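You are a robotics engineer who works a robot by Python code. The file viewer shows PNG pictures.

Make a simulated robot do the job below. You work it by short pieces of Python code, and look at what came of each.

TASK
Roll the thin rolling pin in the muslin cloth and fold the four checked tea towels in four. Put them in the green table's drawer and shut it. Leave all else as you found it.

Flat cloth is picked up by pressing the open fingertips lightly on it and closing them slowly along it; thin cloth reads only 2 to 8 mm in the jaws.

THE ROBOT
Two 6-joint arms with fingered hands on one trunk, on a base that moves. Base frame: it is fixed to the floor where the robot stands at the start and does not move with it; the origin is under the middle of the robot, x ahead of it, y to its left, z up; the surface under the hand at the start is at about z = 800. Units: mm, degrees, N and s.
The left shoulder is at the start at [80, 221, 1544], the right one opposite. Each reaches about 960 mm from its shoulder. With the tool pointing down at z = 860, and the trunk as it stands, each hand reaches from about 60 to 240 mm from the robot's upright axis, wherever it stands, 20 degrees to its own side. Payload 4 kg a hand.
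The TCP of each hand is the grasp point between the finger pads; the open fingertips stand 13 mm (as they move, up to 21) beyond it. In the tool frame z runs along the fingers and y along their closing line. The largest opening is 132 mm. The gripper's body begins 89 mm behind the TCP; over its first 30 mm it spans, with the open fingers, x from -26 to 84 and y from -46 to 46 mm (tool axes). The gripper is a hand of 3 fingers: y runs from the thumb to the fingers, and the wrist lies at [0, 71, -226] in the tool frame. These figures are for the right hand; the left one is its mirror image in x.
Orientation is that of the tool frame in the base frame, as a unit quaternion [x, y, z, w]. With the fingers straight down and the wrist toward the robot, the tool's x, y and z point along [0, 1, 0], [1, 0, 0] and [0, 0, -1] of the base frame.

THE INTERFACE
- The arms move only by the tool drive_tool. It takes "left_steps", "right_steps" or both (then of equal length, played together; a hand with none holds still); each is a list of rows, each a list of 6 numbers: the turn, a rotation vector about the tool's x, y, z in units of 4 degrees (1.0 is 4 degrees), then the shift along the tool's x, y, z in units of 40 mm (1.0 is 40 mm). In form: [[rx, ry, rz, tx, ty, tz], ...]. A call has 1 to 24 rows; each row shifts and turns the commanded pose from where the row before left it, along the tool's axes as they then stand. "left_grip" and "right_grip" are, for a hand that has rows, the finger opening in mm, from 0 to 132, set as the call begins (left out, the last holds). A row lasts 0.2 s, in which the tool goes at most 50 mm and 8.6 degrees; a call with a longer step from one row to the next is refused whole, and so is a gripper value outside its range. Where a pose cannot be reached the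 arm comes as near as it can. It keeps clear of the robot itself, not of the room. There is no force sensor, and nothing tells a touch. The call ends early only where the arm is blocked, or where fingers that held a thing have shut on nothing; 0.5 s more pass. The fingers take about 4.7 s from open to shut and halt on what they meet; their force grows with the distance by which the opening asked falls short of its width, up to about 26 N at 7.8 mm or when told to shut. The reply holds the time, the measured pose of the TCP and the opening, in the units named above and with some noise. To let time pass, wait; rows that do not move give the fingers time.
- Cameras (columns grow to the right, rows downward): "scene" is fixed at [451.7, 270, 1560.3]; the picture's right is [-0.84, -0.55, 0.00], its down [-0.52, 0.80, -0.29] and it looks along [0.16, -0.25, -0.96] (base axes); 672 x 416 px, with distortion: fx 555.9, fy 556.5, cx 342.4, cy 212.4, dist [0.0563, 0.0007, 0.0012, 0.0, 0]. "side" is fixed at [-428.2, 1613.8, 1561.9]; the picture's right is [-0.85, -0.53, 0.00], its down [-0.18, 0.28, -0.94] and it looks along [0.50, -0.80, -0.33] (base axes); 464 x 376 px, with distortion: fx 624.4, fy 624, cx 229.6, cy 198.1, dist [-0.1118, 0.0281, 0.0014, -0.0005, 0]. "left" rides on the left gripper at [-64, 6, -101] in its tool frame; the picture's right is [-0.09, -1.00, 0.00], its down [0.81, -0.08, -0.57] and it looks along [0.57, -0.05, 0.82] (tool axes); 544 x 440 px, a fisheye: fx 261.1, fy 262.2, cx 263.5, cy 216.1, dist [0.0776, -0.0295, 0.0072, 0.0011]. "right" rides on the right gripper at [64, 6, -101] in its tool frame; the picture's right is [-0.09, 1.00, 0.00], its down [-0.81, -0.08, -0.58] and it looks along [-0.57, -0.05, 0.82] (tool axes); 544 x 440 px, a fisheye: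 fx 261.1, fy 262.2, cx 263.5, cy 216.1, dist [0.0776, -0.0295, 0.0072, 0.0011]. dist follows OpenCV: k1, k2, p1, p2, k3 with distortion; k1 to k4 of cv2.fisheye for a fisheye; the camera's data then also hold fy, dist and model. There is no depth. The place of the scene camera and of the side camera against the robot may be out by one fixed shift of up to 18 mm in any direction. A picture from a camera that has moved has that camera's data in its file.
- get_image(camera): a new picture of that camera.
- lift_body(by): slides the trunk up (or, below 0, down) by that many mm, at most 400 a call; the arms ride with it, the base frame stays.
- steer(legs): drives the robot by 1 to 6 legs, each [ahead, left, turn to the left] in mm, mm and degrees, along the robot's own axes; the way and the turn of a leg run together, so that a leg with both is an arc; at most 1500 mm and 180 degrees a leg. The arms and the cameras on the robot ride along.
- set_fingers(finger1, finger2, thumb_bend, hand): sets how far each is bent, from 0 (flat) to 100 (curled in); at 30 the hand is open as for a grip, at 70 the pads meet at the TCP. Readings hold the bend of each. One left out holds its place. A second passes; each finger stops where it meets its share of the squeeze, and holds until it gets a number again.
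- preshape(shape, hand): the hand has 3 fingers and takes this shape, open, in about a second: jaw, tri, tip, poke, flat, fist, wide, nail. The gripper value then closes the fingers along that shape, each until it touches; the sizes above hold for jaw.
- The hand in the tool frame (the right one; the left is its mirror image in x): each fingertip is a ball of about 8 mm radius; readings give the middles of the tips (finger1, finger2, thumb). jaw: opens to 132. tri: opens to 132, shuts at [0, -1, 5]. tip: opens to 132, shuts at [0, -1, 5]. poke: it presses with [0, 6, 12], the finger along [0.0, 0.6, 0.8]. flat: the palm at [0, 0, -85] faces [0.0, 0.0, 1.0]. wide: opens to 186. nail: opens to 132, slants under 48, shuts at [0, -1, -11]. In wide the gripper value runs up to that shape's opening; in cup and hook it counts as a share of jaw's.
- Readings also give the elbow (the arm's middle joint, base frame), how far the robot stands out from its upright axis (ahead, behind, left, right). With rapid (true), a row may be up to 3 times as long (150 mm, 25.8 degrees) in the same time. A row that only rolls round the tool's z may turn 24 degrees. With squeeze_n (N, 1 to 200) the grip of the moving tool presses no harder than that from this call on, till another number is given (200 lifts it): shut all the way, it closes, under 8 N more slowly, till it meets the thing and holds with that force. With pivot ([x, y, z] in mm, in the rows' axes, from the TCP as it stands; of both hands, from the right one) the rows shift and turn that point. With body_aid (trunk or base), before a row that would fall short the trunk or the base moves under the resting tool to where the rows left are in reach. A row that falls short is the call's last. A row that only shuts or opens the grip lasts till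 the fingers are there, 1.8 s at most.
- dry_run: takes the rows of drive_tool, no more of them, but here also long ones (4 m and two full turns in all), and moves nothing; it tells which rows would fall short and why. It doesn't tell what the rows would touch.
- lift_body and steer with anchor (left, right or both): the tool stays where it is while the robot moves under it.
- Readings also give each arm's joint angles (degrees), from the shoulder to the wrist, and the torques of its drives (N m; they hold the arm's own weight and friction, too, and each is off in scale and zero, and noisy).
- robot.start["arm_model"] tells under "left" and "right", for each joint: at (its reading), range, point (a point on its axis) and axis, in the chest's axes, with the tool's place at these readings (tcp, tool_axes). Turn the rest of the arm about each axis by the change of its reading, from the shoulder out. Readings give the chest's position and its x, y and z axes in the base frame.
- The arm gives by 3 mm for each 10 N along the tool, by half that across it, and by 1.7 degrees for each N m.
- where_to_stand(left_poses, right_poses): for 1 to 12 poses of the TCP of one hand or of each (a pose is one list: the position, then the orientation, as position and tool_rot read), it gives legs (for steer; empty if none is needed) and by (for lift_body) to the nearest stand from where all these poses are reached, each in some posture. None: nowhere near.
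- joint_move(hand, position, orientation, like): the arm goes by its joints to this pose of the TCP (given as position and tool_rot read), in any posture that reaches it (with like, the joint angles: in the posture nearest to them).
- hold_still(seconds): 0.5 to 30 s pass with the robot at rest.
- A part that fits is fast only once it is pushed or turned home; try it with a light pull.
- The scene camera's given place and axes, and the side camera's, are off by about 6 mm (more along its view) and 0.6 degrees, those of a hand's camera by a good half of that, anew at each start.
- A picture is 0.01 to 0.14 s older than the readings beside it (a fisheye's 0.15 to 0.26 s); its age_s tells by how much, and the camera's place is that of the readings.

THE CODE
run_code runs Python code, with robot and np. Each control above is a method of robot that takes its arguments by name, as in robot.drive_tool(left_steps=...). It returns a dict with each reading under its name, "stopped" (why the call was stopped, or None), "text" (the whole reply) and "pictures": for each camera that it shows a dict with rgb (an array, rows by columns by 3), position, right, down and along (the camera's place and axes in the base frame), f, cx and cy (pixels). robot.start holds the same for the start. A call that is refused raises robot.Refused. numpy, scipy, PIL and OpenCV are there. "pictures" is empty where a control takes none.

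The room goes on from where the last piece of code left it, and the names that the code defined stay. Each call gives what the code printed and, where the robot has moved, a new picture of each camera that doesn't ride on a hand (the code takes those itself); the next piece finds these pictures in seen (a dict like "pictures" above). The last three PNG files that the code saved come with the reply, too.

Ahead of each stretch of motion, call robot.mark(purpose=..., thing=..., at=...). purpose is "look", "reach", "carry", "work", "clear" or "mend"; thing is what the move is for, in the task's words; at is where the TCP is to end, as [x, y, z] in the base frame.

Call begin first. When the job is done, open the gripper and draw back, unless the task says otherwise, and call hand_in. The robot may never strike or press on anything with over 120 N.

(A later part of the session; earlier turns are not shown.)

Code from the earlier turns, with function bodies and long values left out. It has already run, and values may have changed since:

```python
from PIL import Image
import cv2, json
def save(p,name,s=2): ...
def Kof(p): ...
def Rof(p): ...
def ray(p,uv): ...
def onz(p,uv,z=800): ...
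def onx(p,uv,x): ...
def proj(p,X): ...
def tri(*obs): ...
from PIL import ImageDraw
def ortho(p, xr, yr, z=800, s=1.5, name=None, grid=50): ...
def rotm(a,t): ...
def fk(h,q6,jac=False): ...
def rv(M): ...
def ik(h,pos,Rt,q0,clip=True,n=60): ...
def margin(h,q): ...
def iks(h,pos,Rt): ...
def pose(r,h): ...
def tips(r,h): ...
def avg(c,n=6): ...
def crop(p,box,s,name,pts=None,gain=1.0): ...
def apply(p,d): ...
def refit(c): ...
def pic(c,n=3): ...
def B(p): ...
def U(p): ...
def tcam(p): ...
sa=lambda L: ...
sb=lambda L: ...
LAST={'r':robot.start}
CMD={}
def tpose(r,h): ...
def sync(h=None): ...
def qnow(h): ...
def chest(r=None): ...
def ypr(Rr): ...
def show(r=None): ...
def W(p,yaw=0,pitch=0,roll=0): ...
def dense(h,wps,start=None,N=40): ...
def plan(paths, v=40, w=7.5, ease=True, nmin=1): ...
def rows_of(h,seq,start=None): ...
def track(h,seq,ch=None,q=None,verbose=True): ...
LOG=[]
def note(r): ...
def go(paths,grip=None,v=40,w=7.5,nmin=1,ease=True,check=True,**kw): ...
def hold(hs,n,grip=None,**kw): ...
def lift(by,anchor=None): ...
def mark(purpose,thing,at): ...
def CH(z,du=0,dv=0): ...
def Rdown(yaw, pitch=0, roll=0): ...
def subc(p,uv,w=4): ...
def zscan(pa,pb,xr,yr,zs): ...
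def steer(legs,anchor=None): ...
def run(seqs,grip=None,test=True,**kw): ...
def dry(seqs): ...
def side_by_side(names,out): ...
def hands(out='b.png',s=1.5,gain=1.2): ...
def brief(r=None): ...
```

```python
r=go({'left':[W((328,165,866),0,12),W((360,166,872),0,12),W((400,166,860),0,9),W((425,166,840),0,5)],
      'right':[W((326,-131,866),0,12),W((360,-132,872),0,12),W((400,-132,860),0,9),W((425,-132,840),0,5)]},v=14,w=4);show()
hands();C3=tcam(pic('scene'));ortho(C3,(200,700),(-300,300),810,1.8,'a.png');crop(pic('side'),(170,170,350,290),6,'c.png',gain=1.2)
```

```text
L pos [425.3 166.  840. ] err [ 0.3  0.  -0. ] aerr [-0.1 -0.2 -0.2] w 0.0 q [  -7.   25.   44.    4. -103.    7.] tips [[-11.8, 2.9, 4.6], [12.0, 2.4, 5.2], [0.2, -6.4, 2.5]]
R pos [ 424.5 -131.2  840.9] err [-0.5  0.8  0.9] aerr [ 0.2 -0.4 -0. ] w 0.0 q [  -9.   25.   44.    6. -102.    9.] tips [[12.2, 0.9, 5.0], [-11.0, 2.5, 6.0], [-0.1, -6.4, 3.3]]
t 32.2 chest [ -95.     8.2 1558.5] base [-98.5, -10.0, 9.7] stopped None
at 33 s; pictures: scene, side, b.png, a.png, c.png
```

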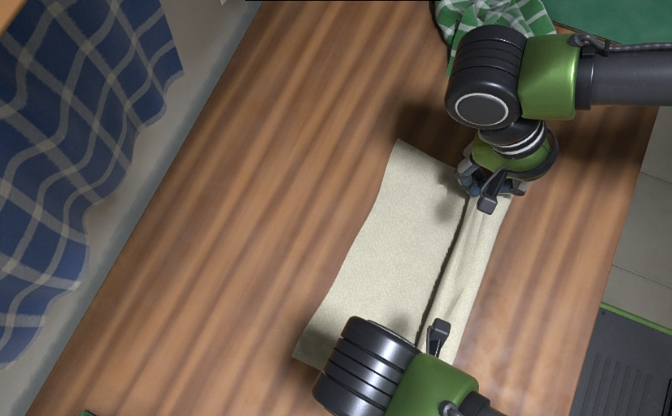

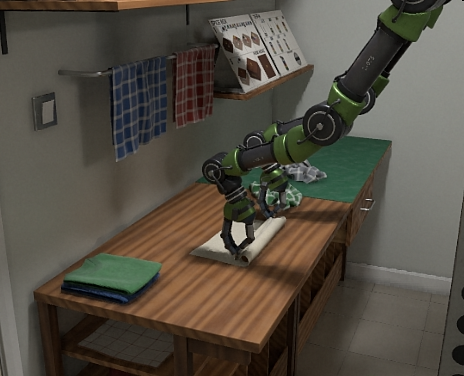

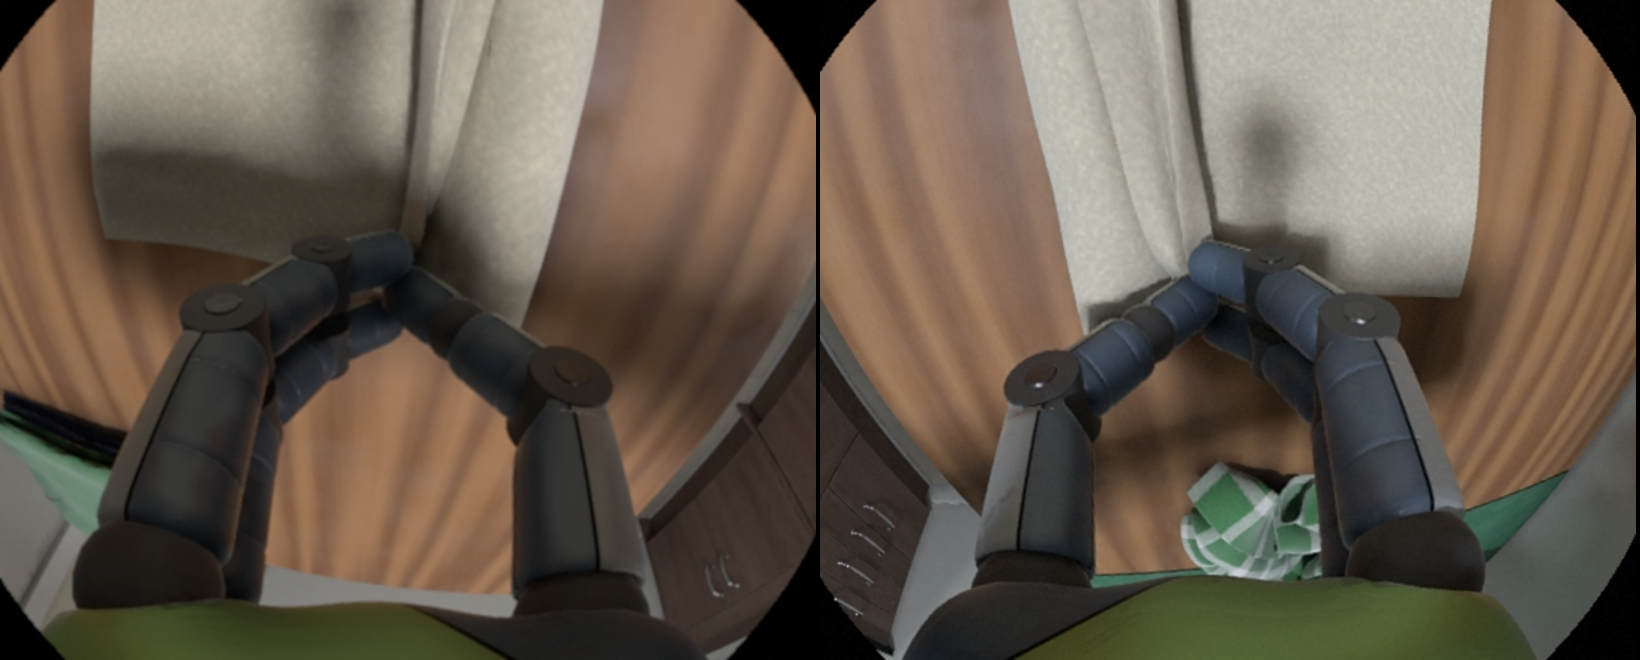

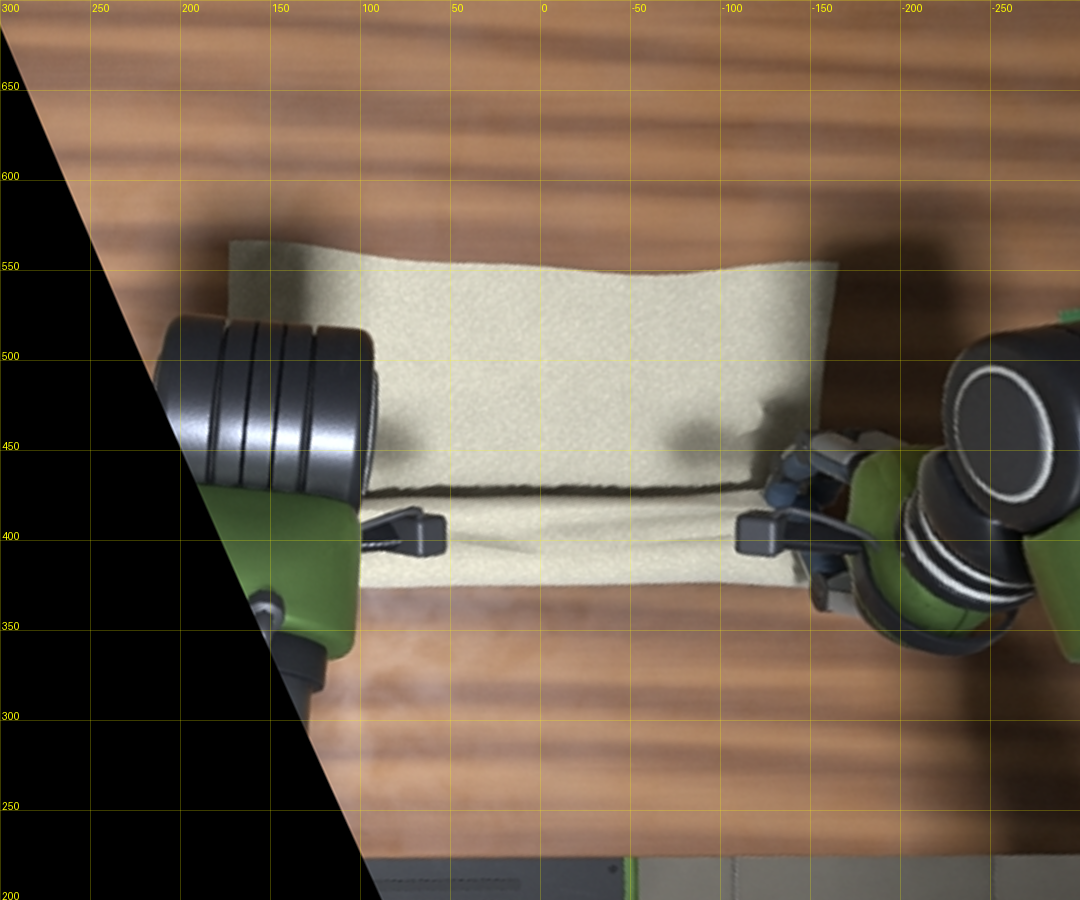

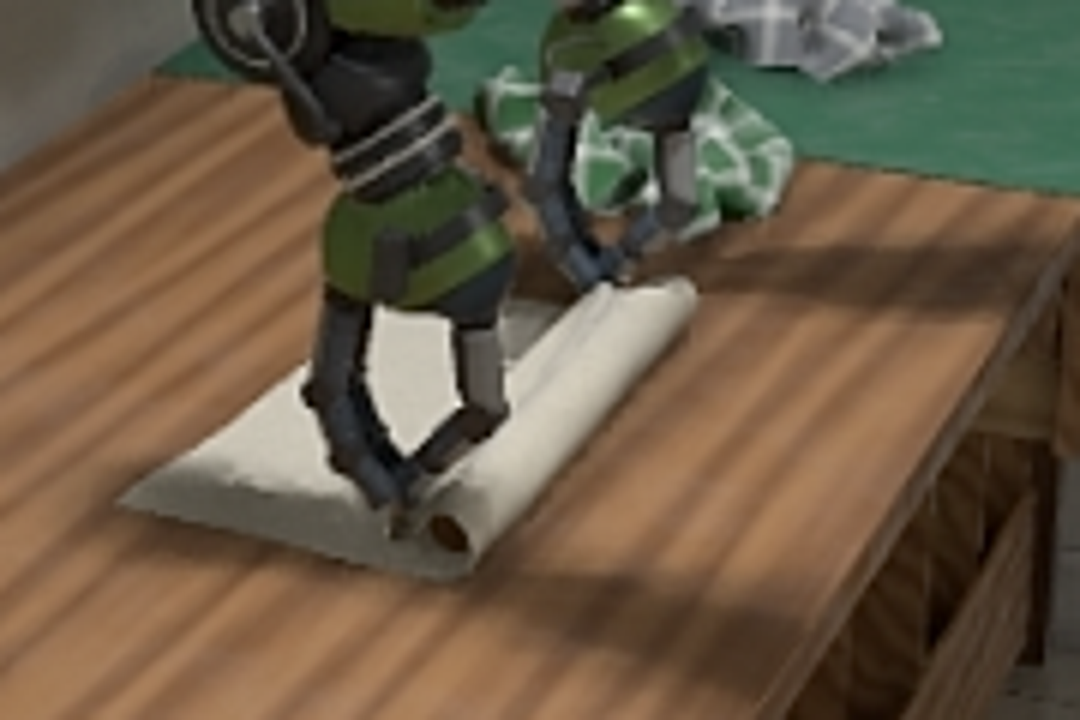

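```python
r=go({'left':[W((441,166,829),0,3)],'right':[W((441,-132,829),0,3)]},v=8,w=4)
mark('clear','muslin cloth',(462,166,860))
r=go({'left':[W((455,166,832),0,3)],'right':[W((455,-132,832),0,3)]},v=8,nmin=5,grip={'left':22,'right':22})
r=go({'left':[W((458,166,866),0,14)],'right':[W((458,-132,866),0,14)]},v=15,w=5);show()
hands();C3=tcam(pic('scene'));ortho(C3,(200,700),(-300,300),810,1.8,'a.png');crop(pic('side'),(170,170,350,290),6,'c.png',gain=1.2)
```

```text
right n 4 maxerr 16.5 qmin [  -9.   29.    8.    5. -100.    7.] qmax [ -9.  42.  36.   5. -87.   8.] maxstep 20.0 end [ -9.  39.  16.   5. -91.   7.] elbow [ 242. -172. 1291.] wrist [ 496. -133. 1062.]
Traceback (most recent call last):
  File "code25", line 2, in <module>
    r=go({'left':[W((441,166,829),0,3)],'right':[W((441,-132,829),0,3)]},v=8,w=4)
  File "code7", line 82, in go
    track(h,sq[h]);raise RuntimeError('out of reach %s row %d'%(h,E.argmax()))
                   ^^^^^^^^^^^^^^^^^^^^^^^^^^^^^^^^^^^^^^^^^^^^^^^^^^^^^^^^^^^
RuntimeError: out of reach right row 3
at 33 s; pictures: none, as the robot has not moved
```

```python
lift(-10)
r=go({'left':[W((441,166,829),0,8)],'right':[W((441,-132,829),0,8)]},v=8,w=4)
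mark('clear','muslin cloth',(458,166,866))
r=go({'left':[W((455,166,833),0,10)],'right':[W((455,-132,833),0,10)]},v=8,nmin=5,grip={'left':22,'right':22})
r=go({'left':[W((458,166,868),0,18)],'right':[W((458,-132,868),0,18)]},v=15,w=5);show()
hands();C3=tcam(pic('scene'));ortho(C3,(200,700),(-300,300),810,1.8,'a.png');crop(pic('side'),(170,170,350,290),6,'c.png',gain=1.2)
```

```text
L pos [457.4 166.5 868.5] err [-0.6  0.5  0.5] aerr [ 0.2 -0.1 -0.2] w 22.6 q [  -8.   17.   64.    3. -102.    8.] tips [[-11.8, 18.6, 4.9], [12.0, 18.8, 5.4], [-0.8, -20.0, 4.1]]
R pos [ 456.7 -132.3  869.6] err [-1.3 -0.3  1.6] aerr [ 0.2 -0.2  0. ] w 22.1 q [ -10.   17.   64.    4. -102.   10.] tips [[12.3, 19.9, 5.3], [-11.5, 17.9, 5.4], [-0.8, -19.3, 4.1]]
t 38.1 chest [ -95.2    8.3 1549. ] base [-98.5, -10.0, 9.7] stopped None
at 38 s; pictures: scene, side, b.png, a.png, c.png
```

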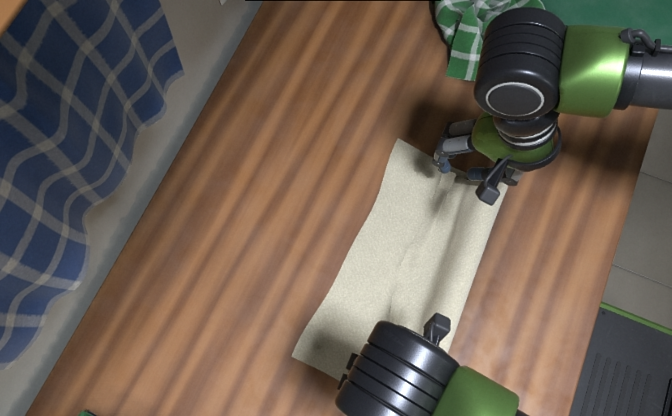

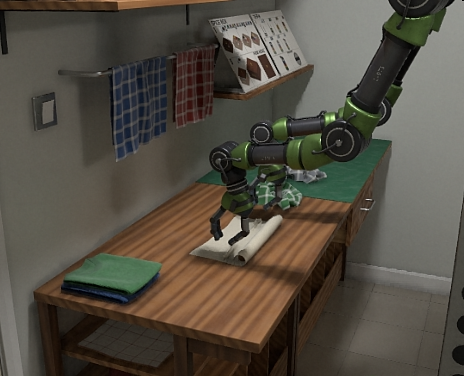

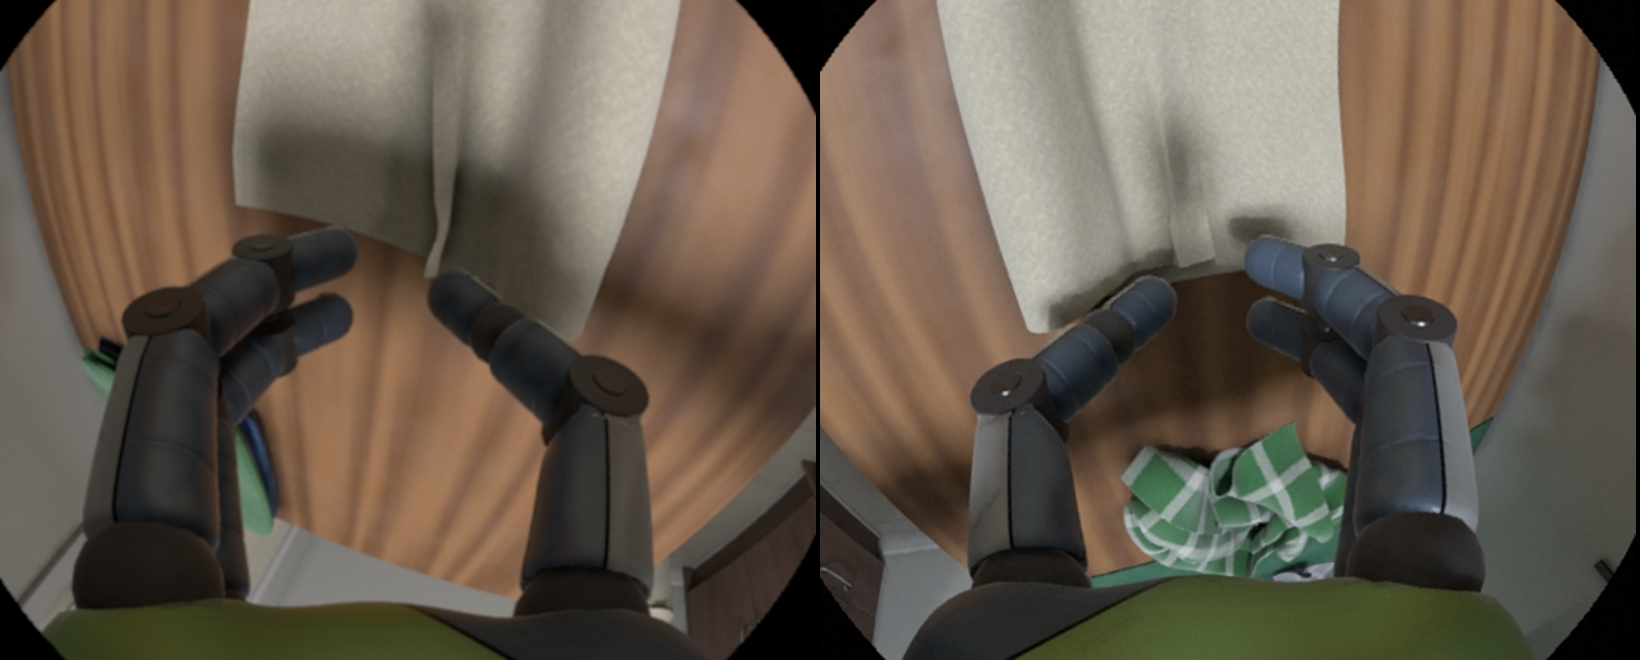

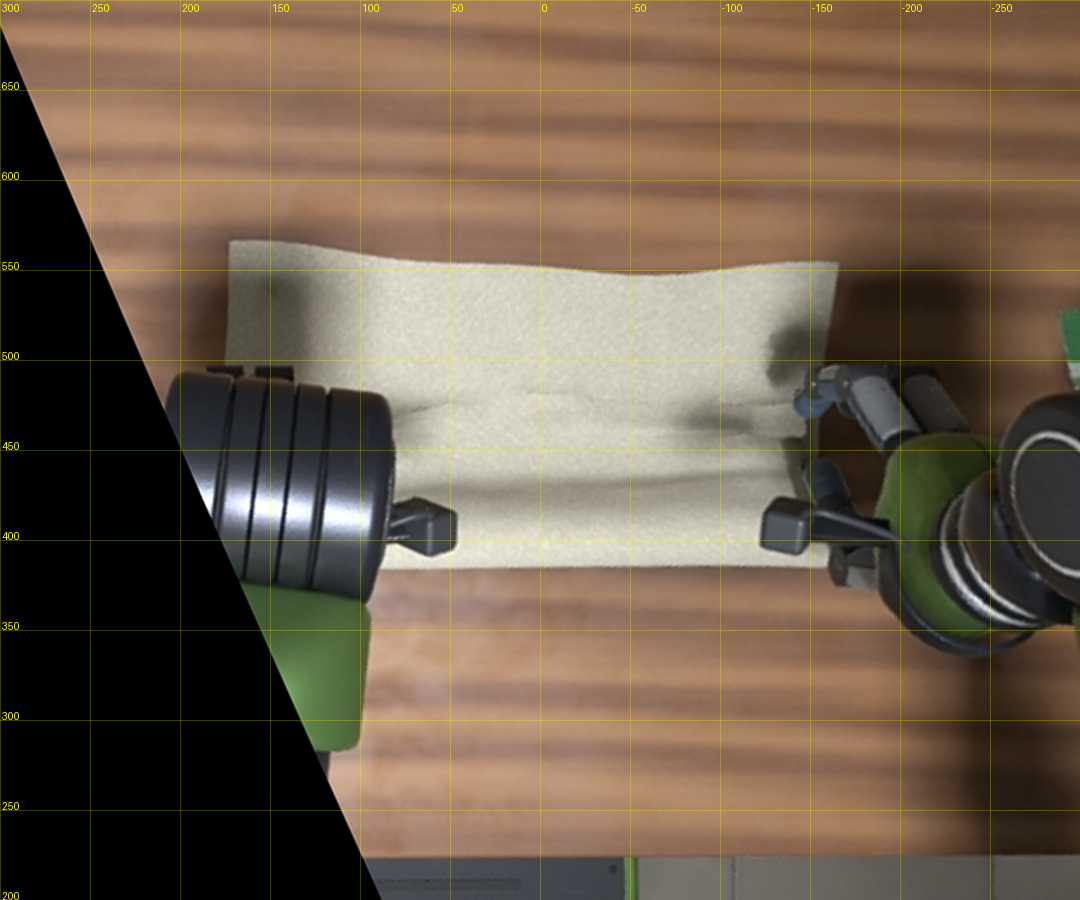

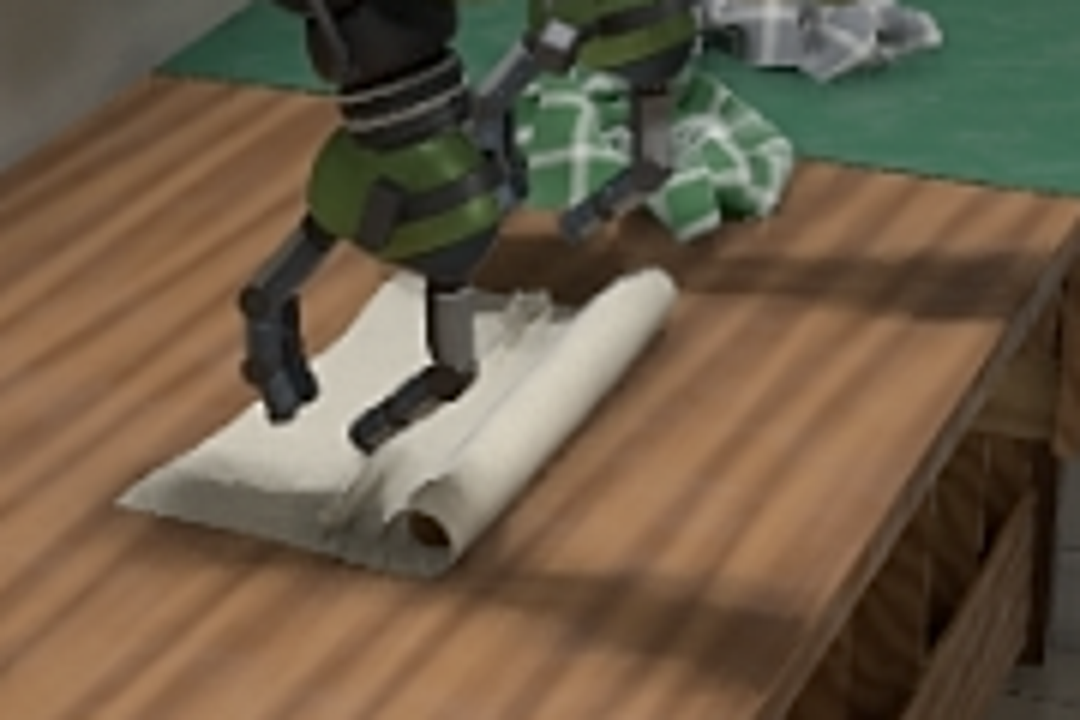

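```python
mark('reach','thin rolling pin in the muslin cloth',(408,116,885))
r=go({'left':[W((445,150,895),0,40),W((408,116,915),0,82)],'right':[W((445,-116,895),0,40),W((408,-84,915),0,82)]},v=30,w=7.5);show()
note(robot.preshape(shape='flat',hand='left'));note(robot.preshape(shape='flat',hand='right'))
lift(-100,'both');show()
hands();C3=tcam(pic('scene'));ortho(C3,(200,700),(-300,300),820,1.8,'a.png');crop(pic('side'),(190,150,390,290),6,'c.png',gain=1.2)
```

```text
L pos [407.6 116.4 915.4] err [-0.4  0.4  0.4] aerr [-0.1 -0.  -0.4] w 22.6 q [-28. -16.  84. -33. -34.  50.] tips [[-11.8, 18.6, 4.9], [12.0, 18.8, 5.4], [-0.8, -20.0, 4.1]]
R pos [406.5 -83.3 916.7] err [-1.5  0.7  1.7] aerr [ 0.1 -0.1 -0.4] w 22.1 q [-32. -14.  83. -36. -37.  55.] tips [[12.3, 19.9, 5.3], [-11.5, 17.9, 5.4], [-0.8, -19.3, 4.1]]
t 40.6 chest [ -97.7    8.3 1549. ] base [-98.5, -10.0, 9.7] stopped None
L pos [406.8 116.7 916.5] err [-1.2  0.7  1.5] aerr [-0.  -0.2 -0.4] w 0.0 q [-28. -21. 106. -24. -49.  37.] tips [[-12.3, 22.1, 16.0], [12.3, 20.6, 16.0], [-0.3, 18.7, -0.7]]
R pos [405.9 -84.3 917.2] err [-2.1 -0.3  2.2] aerr [ 0.  -0.1 -0.4] w 0.0 q [-32. -20. 105. -27. -51.  43.] tips [[12.2, 23.6, 15.7], [-12.7, 24.8, 17.5], [0.6, 20.6, -1.4]]
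t 44.8 chest [ -98.1    8.2 1449.4] base [-98.5, -10.0, 9.7] stopped None
at 45 s; pictures: scene, side, b.png, a.png, c.png
```

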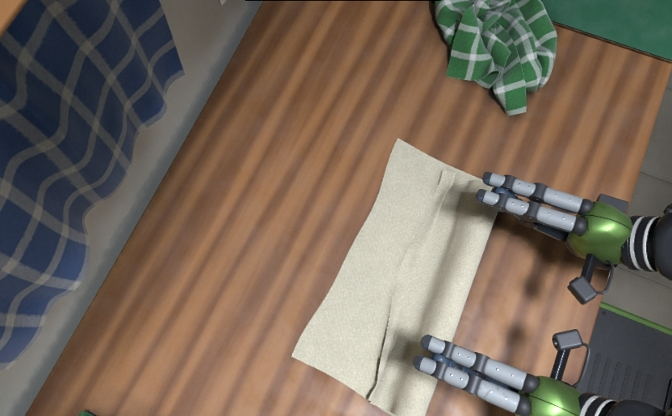

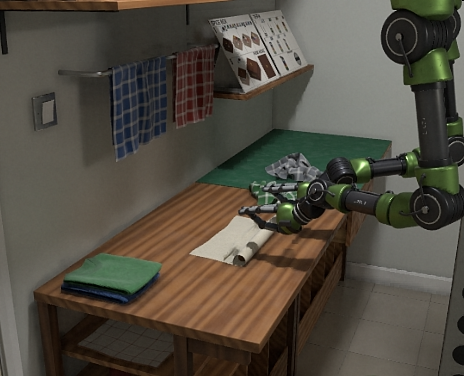

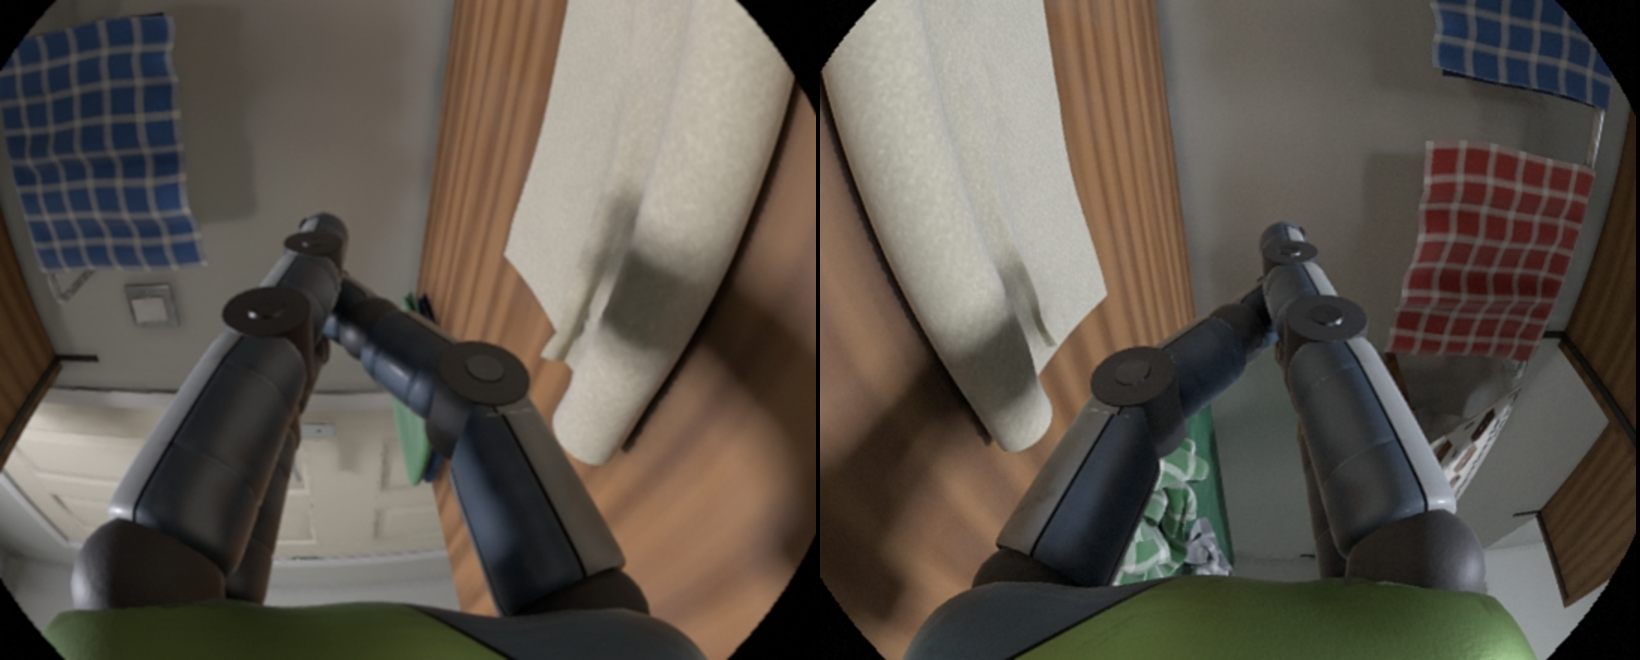

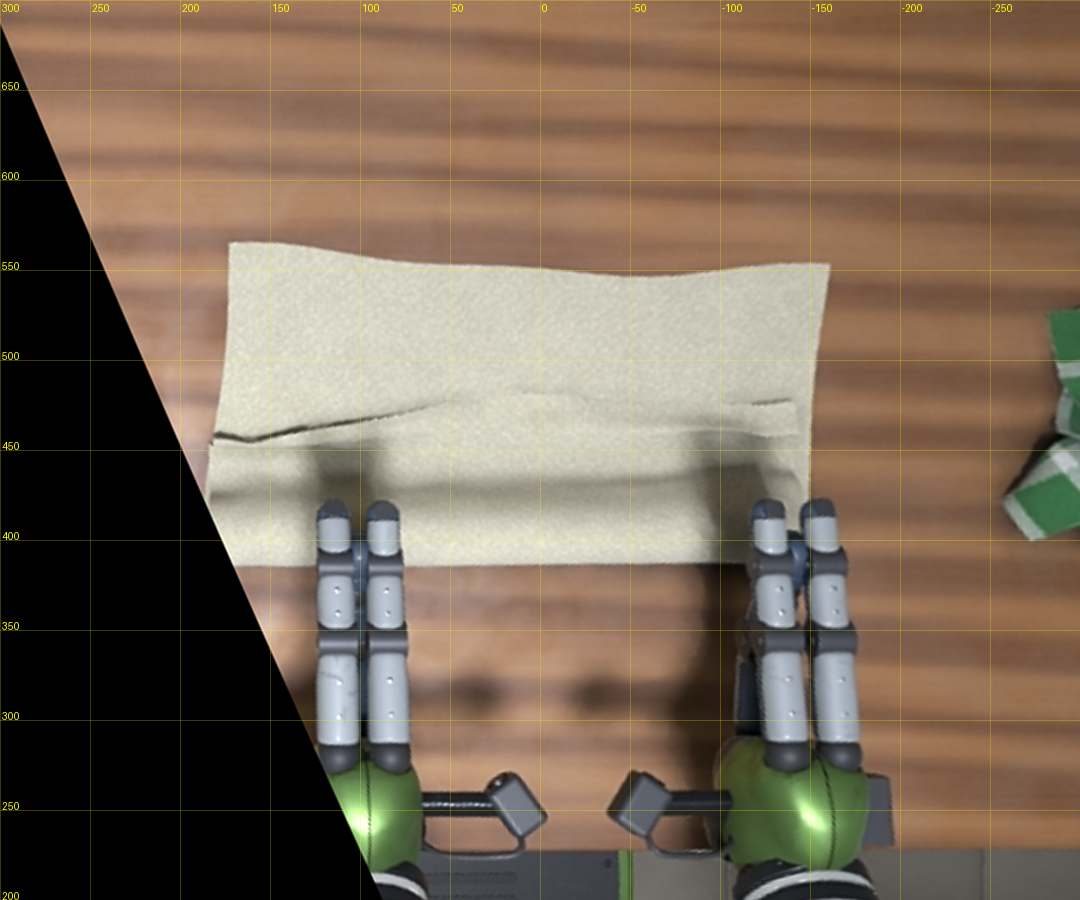

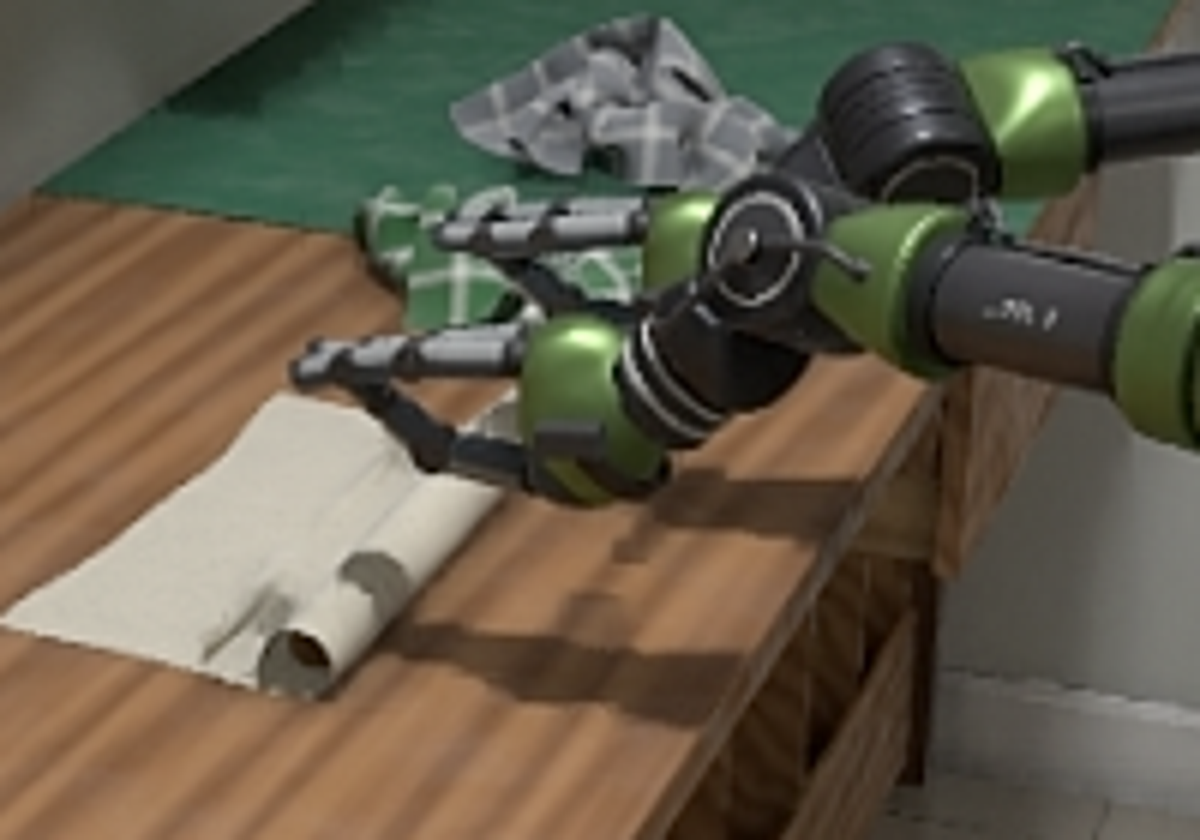

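```python
def toolcam(p,h):
    pp,Rr=tpose(LAST['r'],h);q=dict(p);q['position']=Rr.T@(p['position']-pp)
    for k in('right','down','along'):q[k]=Rr.T@p[k]
    return q
L4=tcam(pic('left'));R4=tcam(pic('right'))
def planeview(p,org,e1,e2,r1,r2,s,name,grid=10,gain=1.8):
    a=np.arange(r1[0],r1[1],1/s);b=np.arange(r2[1],r2[0],-1/s);A,Bb=np.meshgrid(a,b)
    X=np.array(org,float)+A.ravel()[:,None]*np.array(e1,float)+Bb.ravel()[:,None]*np.array(e2,float)
    uv=proj(p,X).reshape(*A.shape,2).astype(np.float32);im=cv2.remap(p['rgb'],uv[...,0],uv[...,1],cv2.INTER_CUBIC)
    I=Image.fromarray((255*(im/255.)**(1/gain)).astype(np.uint8));D=ImageDraw.Draw(I,'RGBA')
    for x in range(int(np.ceil(r1[0]/grid)*grid),int(r1[1])+1,grid):
        u=(x-r1[0])*s;D.line([(u,0),(u,I.height)],fill=(255,255,0,60));D.text((u+2,2),str(x),fill=(255,255,0,255))
    for y in range(int(np.ceil(r2[0]/grid)*grid),int(r2[1])+1,grid):
        v=(r2[1]-y)*s;D.line([(0,v),(I.width,v)],fill=(255,255,0,60));D.text((2,v-10),str(y),fill=(255,255,0,255))
    I.save(name)
Rt=toolcam(R4,'right');print(Rt['position'])
planeview(Rt,(0,0,0),(0,0,1),(0,1,0),(-120,40),(-70,60),5,'a.png')
print('knuckle',onx(Rt,[[(1133-820)/1.5,371/1.5]],10),onx(Rt,[[(1133-820)/1.5,371/1.5]],12))
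S4=tcam(pic('side',6))
planeview(S4,(0,116,0),(-1,0,0),(0,0,1),(-480,-220),(790,980),4,'b.png',grid=20,gain=1.3)
planeview(L4,(0,116,0),(-1,0,0),(0,0,1),(-480,-280),(790,950),4,'c.png',grid=10,gain=1.3)
```

```text
[  63.6    6.3 -101.2]
knuckle [[ 10.  -16.4 -39.5]] [[ 12.  -15.5 -41.8]]
at 45 s; pictures: a.png, b.png, c.png
```

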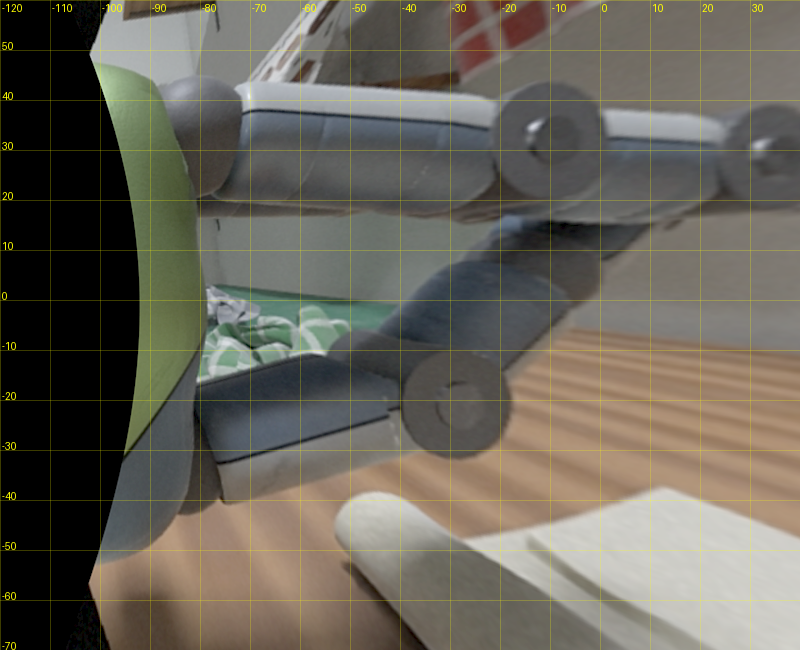

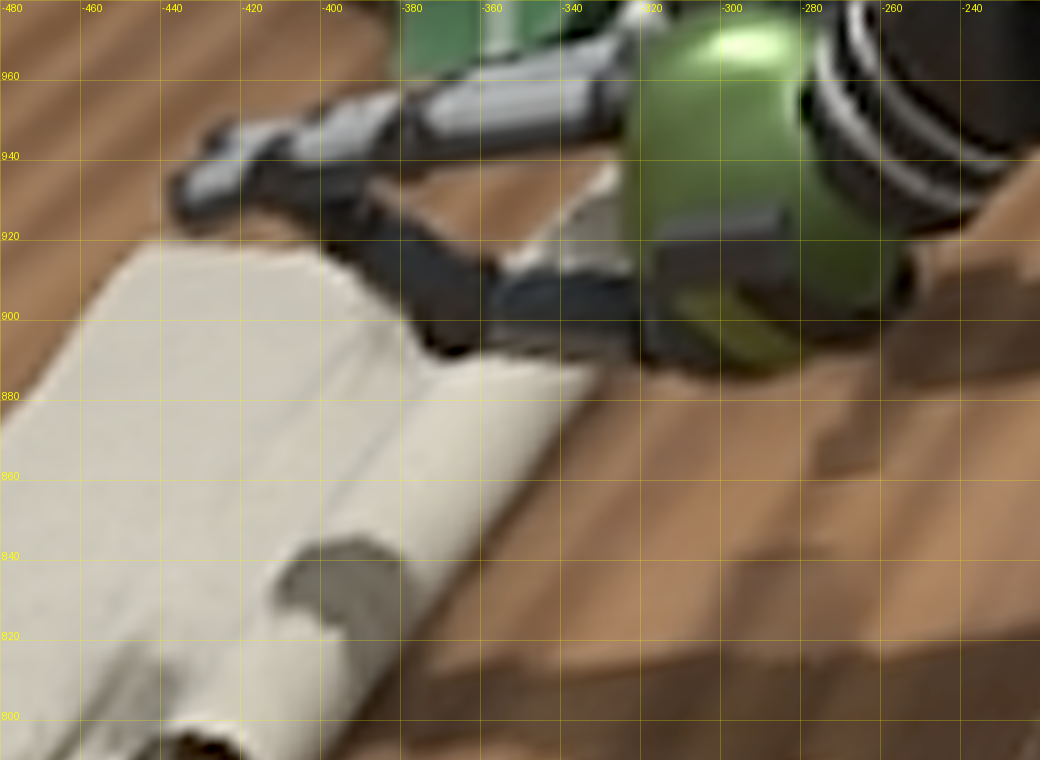

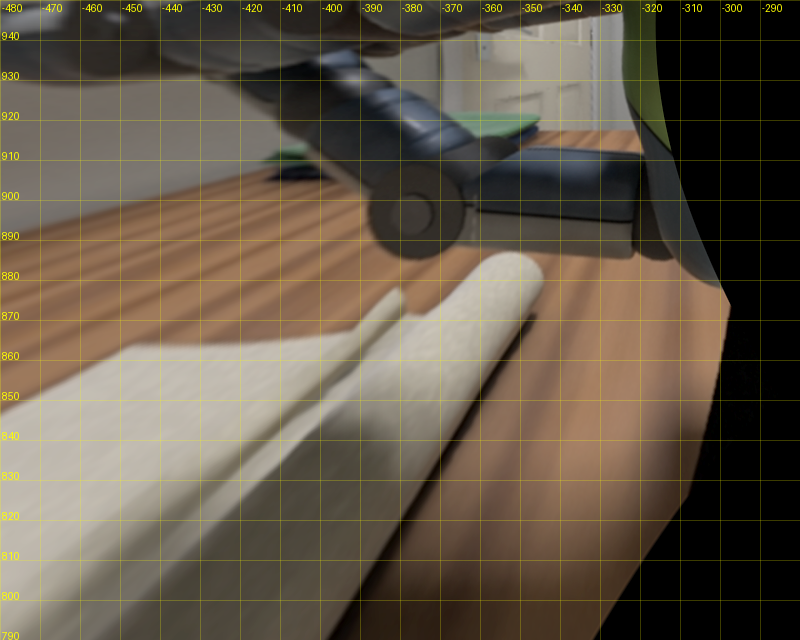

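```python
TIP=np.array([19.,-1]);KN=np.array([-16.,-41]);BS=np.array([-28.,-85])
def profile(s):
    # surface point and outward normal (tool y,z) along the thumb's back; s from the tip
    def seg(a,b,ra,rb):
        d=(b-a)/np.linalg.norm(b-a);n=np.array([d[1],-d[0]]);n=n if n[0]<0 else -n
        A=a+ra*n;Bb=b+rb*n;d=(Bb-A)/np.linalg.norm(Bb-A);n2=np.array([d[1],-d[0]]);n2=n2 if n2[0]<0 else -n2
        return A,d,n2,np.linalg.norm(Bb-A)
    A1,d1,n1,l1=seg(TIP,KN,8,9.5);A2,d2,n2,l2=seg(KN,BS,9.5,10.5)
    ang=np.arccos(n1@n2);la=9.5*ang
    if s<=l1:return A1+d1*s,n1
    if s<=l1+la:
        f=(s-l1)/la;n=(np.sin((1-f)*ang)*n1+np.sin(f*ang)*n2)/np.sin(ang);return KN+9.5*n,n
    return A2+d2*(s-l1-la),n2
def pitch_s(s): return float(np.interp(s,[0,35,70,100],[58,60,73,74]))
def stroke(uc,zc,rt,rg,ss,vs=(116,-84),dz=(0,0)):
    out={'left':[],'right':[]};ph0=None;ucs=[]
    for s in ss:
        Sp,N=profile(s);p=np.radians(pitch_s(s));M=np.array([[np.cos(p),np.sin(p)],[np.sin(p),-np.cos(p)]])
        n=-(M@N);ph=np.arctan2(n[0],n[1])
        if ph0 is None:ph0=ph;s0=s
        u=uc+rg*((s-s0)/rt+ph-ph0);t=np.array([u,zc])-M@(Sp+rt*N);ucs.append((u,np.degrees(ph)))
        for h,v,d in zip(('left','right'),vs,dz):out[h].append(W((t[0],v,t[1]+d),0,pitch_s(s)))
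    return out,np.array(ucs)
ss=np.r_[np.arange(6,53,5.),np.arange(53.5,58.1,1.5),np.arange(62,94,5.)]
sq,uc=stroke(406,819.5,17,18,ss)
for s,w_,u in zip(ss,sq['left'],uc):print(s,w_[0],round(pitch_s(s)),u)
p0=sq['left'][0][0]
mark('reach','thin rolling pin in the muslin cloth',p0)
def both(u,z,pitch,vs=(116,-84),yaw=0): return {'left':[W((u,vs[0],z),yaw,pitch)],'right':[W((u,vs[1],z),yaw,pitch)]}
r=go(both(p0[0],p0[2]+6,pitch_s(6)),v=20,w=6);brief()
for dz in (3,0):
    r=go(both(p0[0],p0[2]+dz,pitch_s(6)),v=5,ease=False);brief()
hands();crop(pic('side'),(190,150,390,290),6,'c.png',gain=1.2)
```

```text
6.0 [398.2 116.  828.5] 58 [406.  -11.1]
11.0 [408.2 116.  829.5] 59 [411.2 -11.4]
16.0 [418.3 116.  830.5] 59 [416.4 -11.7]
21.0 [428.3 116.  831.5] 59 [421.6 -12. ]
26.0 [438.3 116.  832.6] 59 [426.8 -12.3]
31.0 [448.4 116.  833.8] 60 [432.  -12.6]
36.0 [458.2 116.  835.1] 60 [437.1 -13.2]
41.0 [467.2 116.  837.1] 62 [441.8 -15. ]
46.0 [476.1 116.  839.3] 64 [446.5 -16.9]
51.0 [484.9 116.  841.9] 66 [451.3 -18.7]
53.5 [490.2 116.  843.4] 67 [454.2 -17.7]
55.0 [498.3 116.  844.7] 67 [458.5  -9.2]
56.5 [506.4 116.  845.5] 68 [462.7  -0.7]
58.0 [513.1 116.  845.7] 69 [466.1   4.9]
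62.0 [520.1 116.  846.7] 70 [469.9   3.5]
67.0 [529.  116.  848.2] 72 [474.6   1.6]
72.0 [538.3 116.  849.3] 73 [479.5   0.4]
77.0 [548.4 116.  849.4] 73 [484.8   0.3]
82.0 [558.6 116.  849.6] 73 [490.    0.1]
87.0 [568.7 116.  849.8] 74 [495.2  -0.1]
92.0 [578.9 116.  850. ] 74 [500.5  -0.2]
L cmd z 834.5 err [-0.9  0.6  1. ] aerr [-0.3 -0.2 -0.2] w 0.0 tipz [846.1 847.3 854.6] tq [3.85, 5.87, 0.37]
R cmd z 834.5 err [-1.8  0.8  1.8] aerr [ 0.5 -0.1 -0.2] w 0.0 tipz [848.3 850.3 856.3] tq [5.88, 6.93, 0.67]
L cmd z 831.5 err [-0.6  1.2  0.7] aerr [-0.3 -0.2 -0.2] w 0.0 tipz [843.9 845.1 853.6] tq [4.11, 6.03, 0.56]
R cmd z 831.5 err [-1.   0.6  1.9] aerr [ 0.4 -0.1 -0.3] w 0.0 tipz [846.8 845.9 854.3] tq [5.84, 5.85, 0.8]
L cmd z 828.5 err [-0.4  0.9  1.1] aerr [-0.3 -0.2 -0.2] w 0.0 tipz [842.4 841.3 851. ] tq [4.23, 5.12, 0.51]
R cmd z 828.5 err [-1.2  0.6  1.9] aerr [ 0.4 -0.1 -0.3] w 0.0 tipz [843.1 841.8 850.3] tq [4.77, 6.57, 0.75]
at 48 s; pictures: scene, side, b.png, c.png
```

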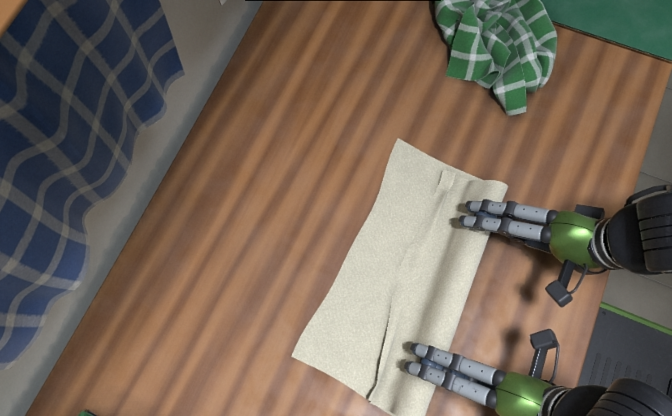

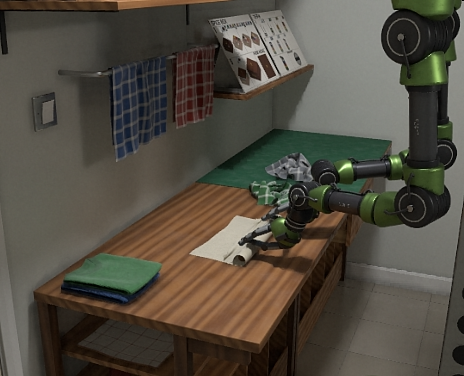

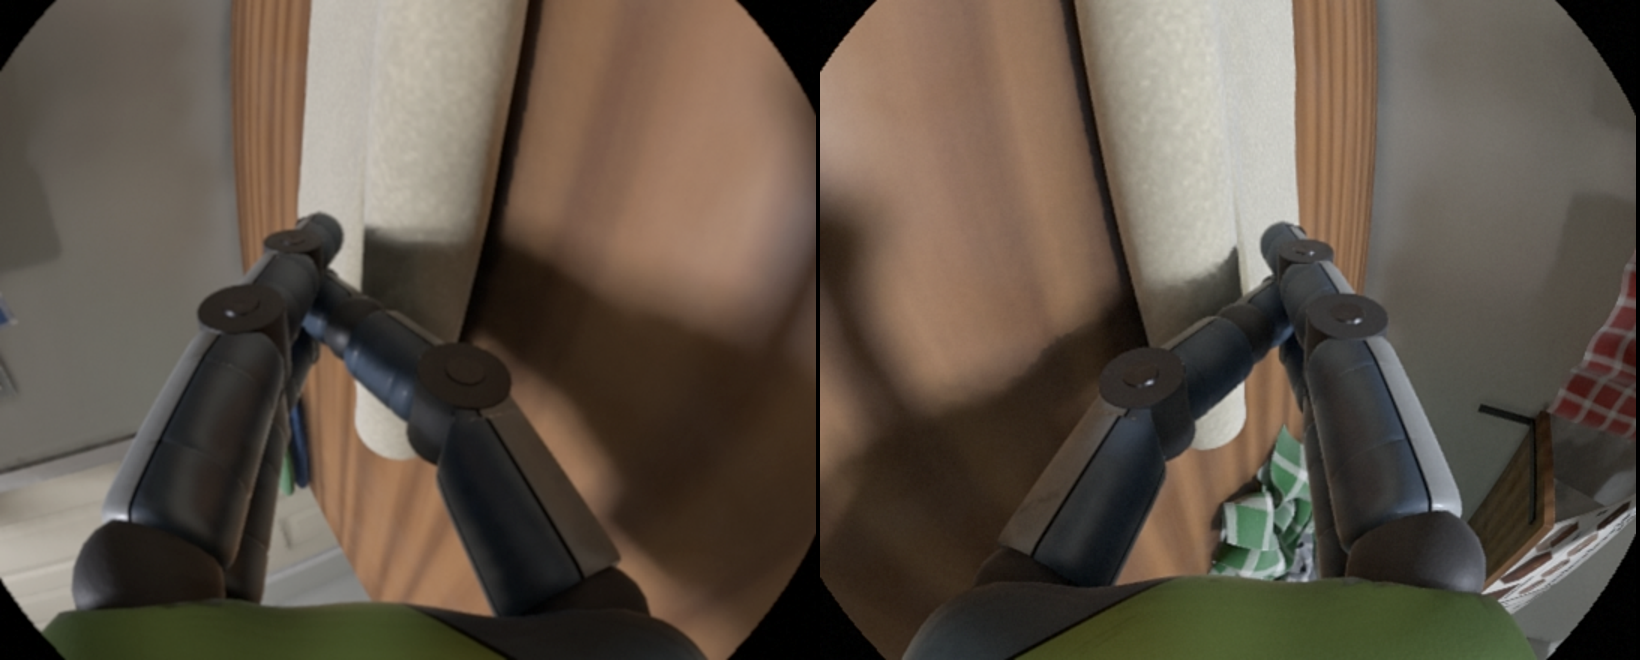

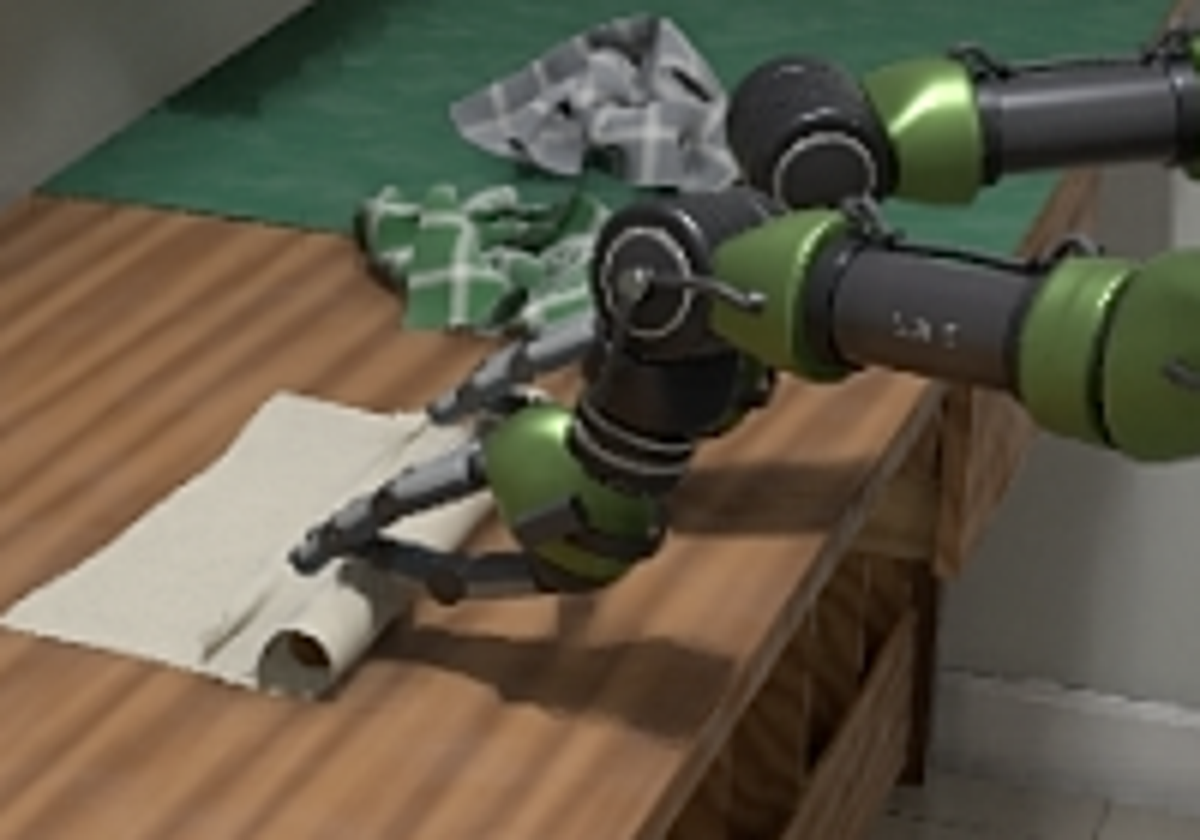

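```python
for l in LOG[-6:]:print(l['time_s'],l['left_fingertips'],l['right_fingertips'],l['left_bend'],l['right_bend'],l['left_joint torques'][5],l['right_joint torques'][5])
L4=tcam(pic('left'));R4=tcam(pic('right'))
print(onx(toolcam(R4,'right'),[[(1140-820)/1.5,377/1.5]],11),onx(toolcam(L4,'left'),[[463/1.5,371/1.5]],-11))
planeview(L4,(0,116,0),(-1,0,0),(0,0,1),(-460,-300),(790,890),4.5,'l.png',grid=10,gain=1.6)
planeview(R4,(0,-84,0),(-1,0,0),(0,0,1),(-460,-300),(790,890),4.5,'r.png',grid=10,gain=1.6);side_by_side(['l.png','r.png'],'a.png')
```

```text
41.5 [[-11.8, 22.6, 15.7], [11.7, 22.6, 15.4], [-0.6, 20.2, 3.0]] [[12.3, 19.9, 5.3], [-11.5, 17.9, 5.4], [-0.8, -19.3, 4.1]] [57.0, 57.0, 0.0] [63.0, 63.0, 63.0] 0.54 0.64
42.4 [[-12.3, 22.1, 16.0], [11.7, 22.6, 15.4], [-1.1, 19.8, 1.7]] [[12.2, 23.6, 15.7], [-11.8, 24.0, 15.7], [0.0, 22.0, 1.9]] [56.0, 56.0, 30.0] [56.0, 56.0, 1.0] 0.61 0.72
44.8 [[-12.3, 22.1, 16.0], [12.3, 20.6, 16.0], [-0.3, 18.7, -0.7]] [[12.2, 23.6, 15.7], [-12.7, 24.8, 17.5], [0.6, 20.6, -1.4]] [55.0, 57.0, 70.0] [55.0, 54.0, 70.0] 0.72 0.98
46.6 [[-12.3, 22.1, 16.0], [11.3, 23.5, 15.7], [-0.2, 21.7, -1.2]] [[12.2, 23.6, 15.7], [-11.6, 26.2, 15.7], [-0.8, 22.1, -2.3]] [55.0, 56.0, 70.0] [56.0, 55.0, 70.0] 0.37 0.67
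47.5 [[-11.8, 22.8, 15.0], [11.8, 24.8, 15.7], [-0.3, 23.7, -2.3]] [[12.3, 25.2, 15.7], [-12.5, 24.4, 15.6], [-0.3, 23.9, -1.0]] [57.0, 55.0, 70.0] [55.0, 57.0, 31.0] 0.56 0.8
48.3 [[-12.0, 25.1, 16.6], [11.9, 23.3, 15.6], [-0.3, 23.7, -2.3]] [[11.7, 24.5, 15.8], [-12.1, 22.8, 15.2], [0.0, 22.6, -1.3]] [55.0, 57.0, 70.0] [55.0, 57.0, 70.0] 0.51 0.75
[[ 11.  -14.1 -42.5]] [[-11.  -14.3 -40.1]]
at 48 s; pictures: a.png
```

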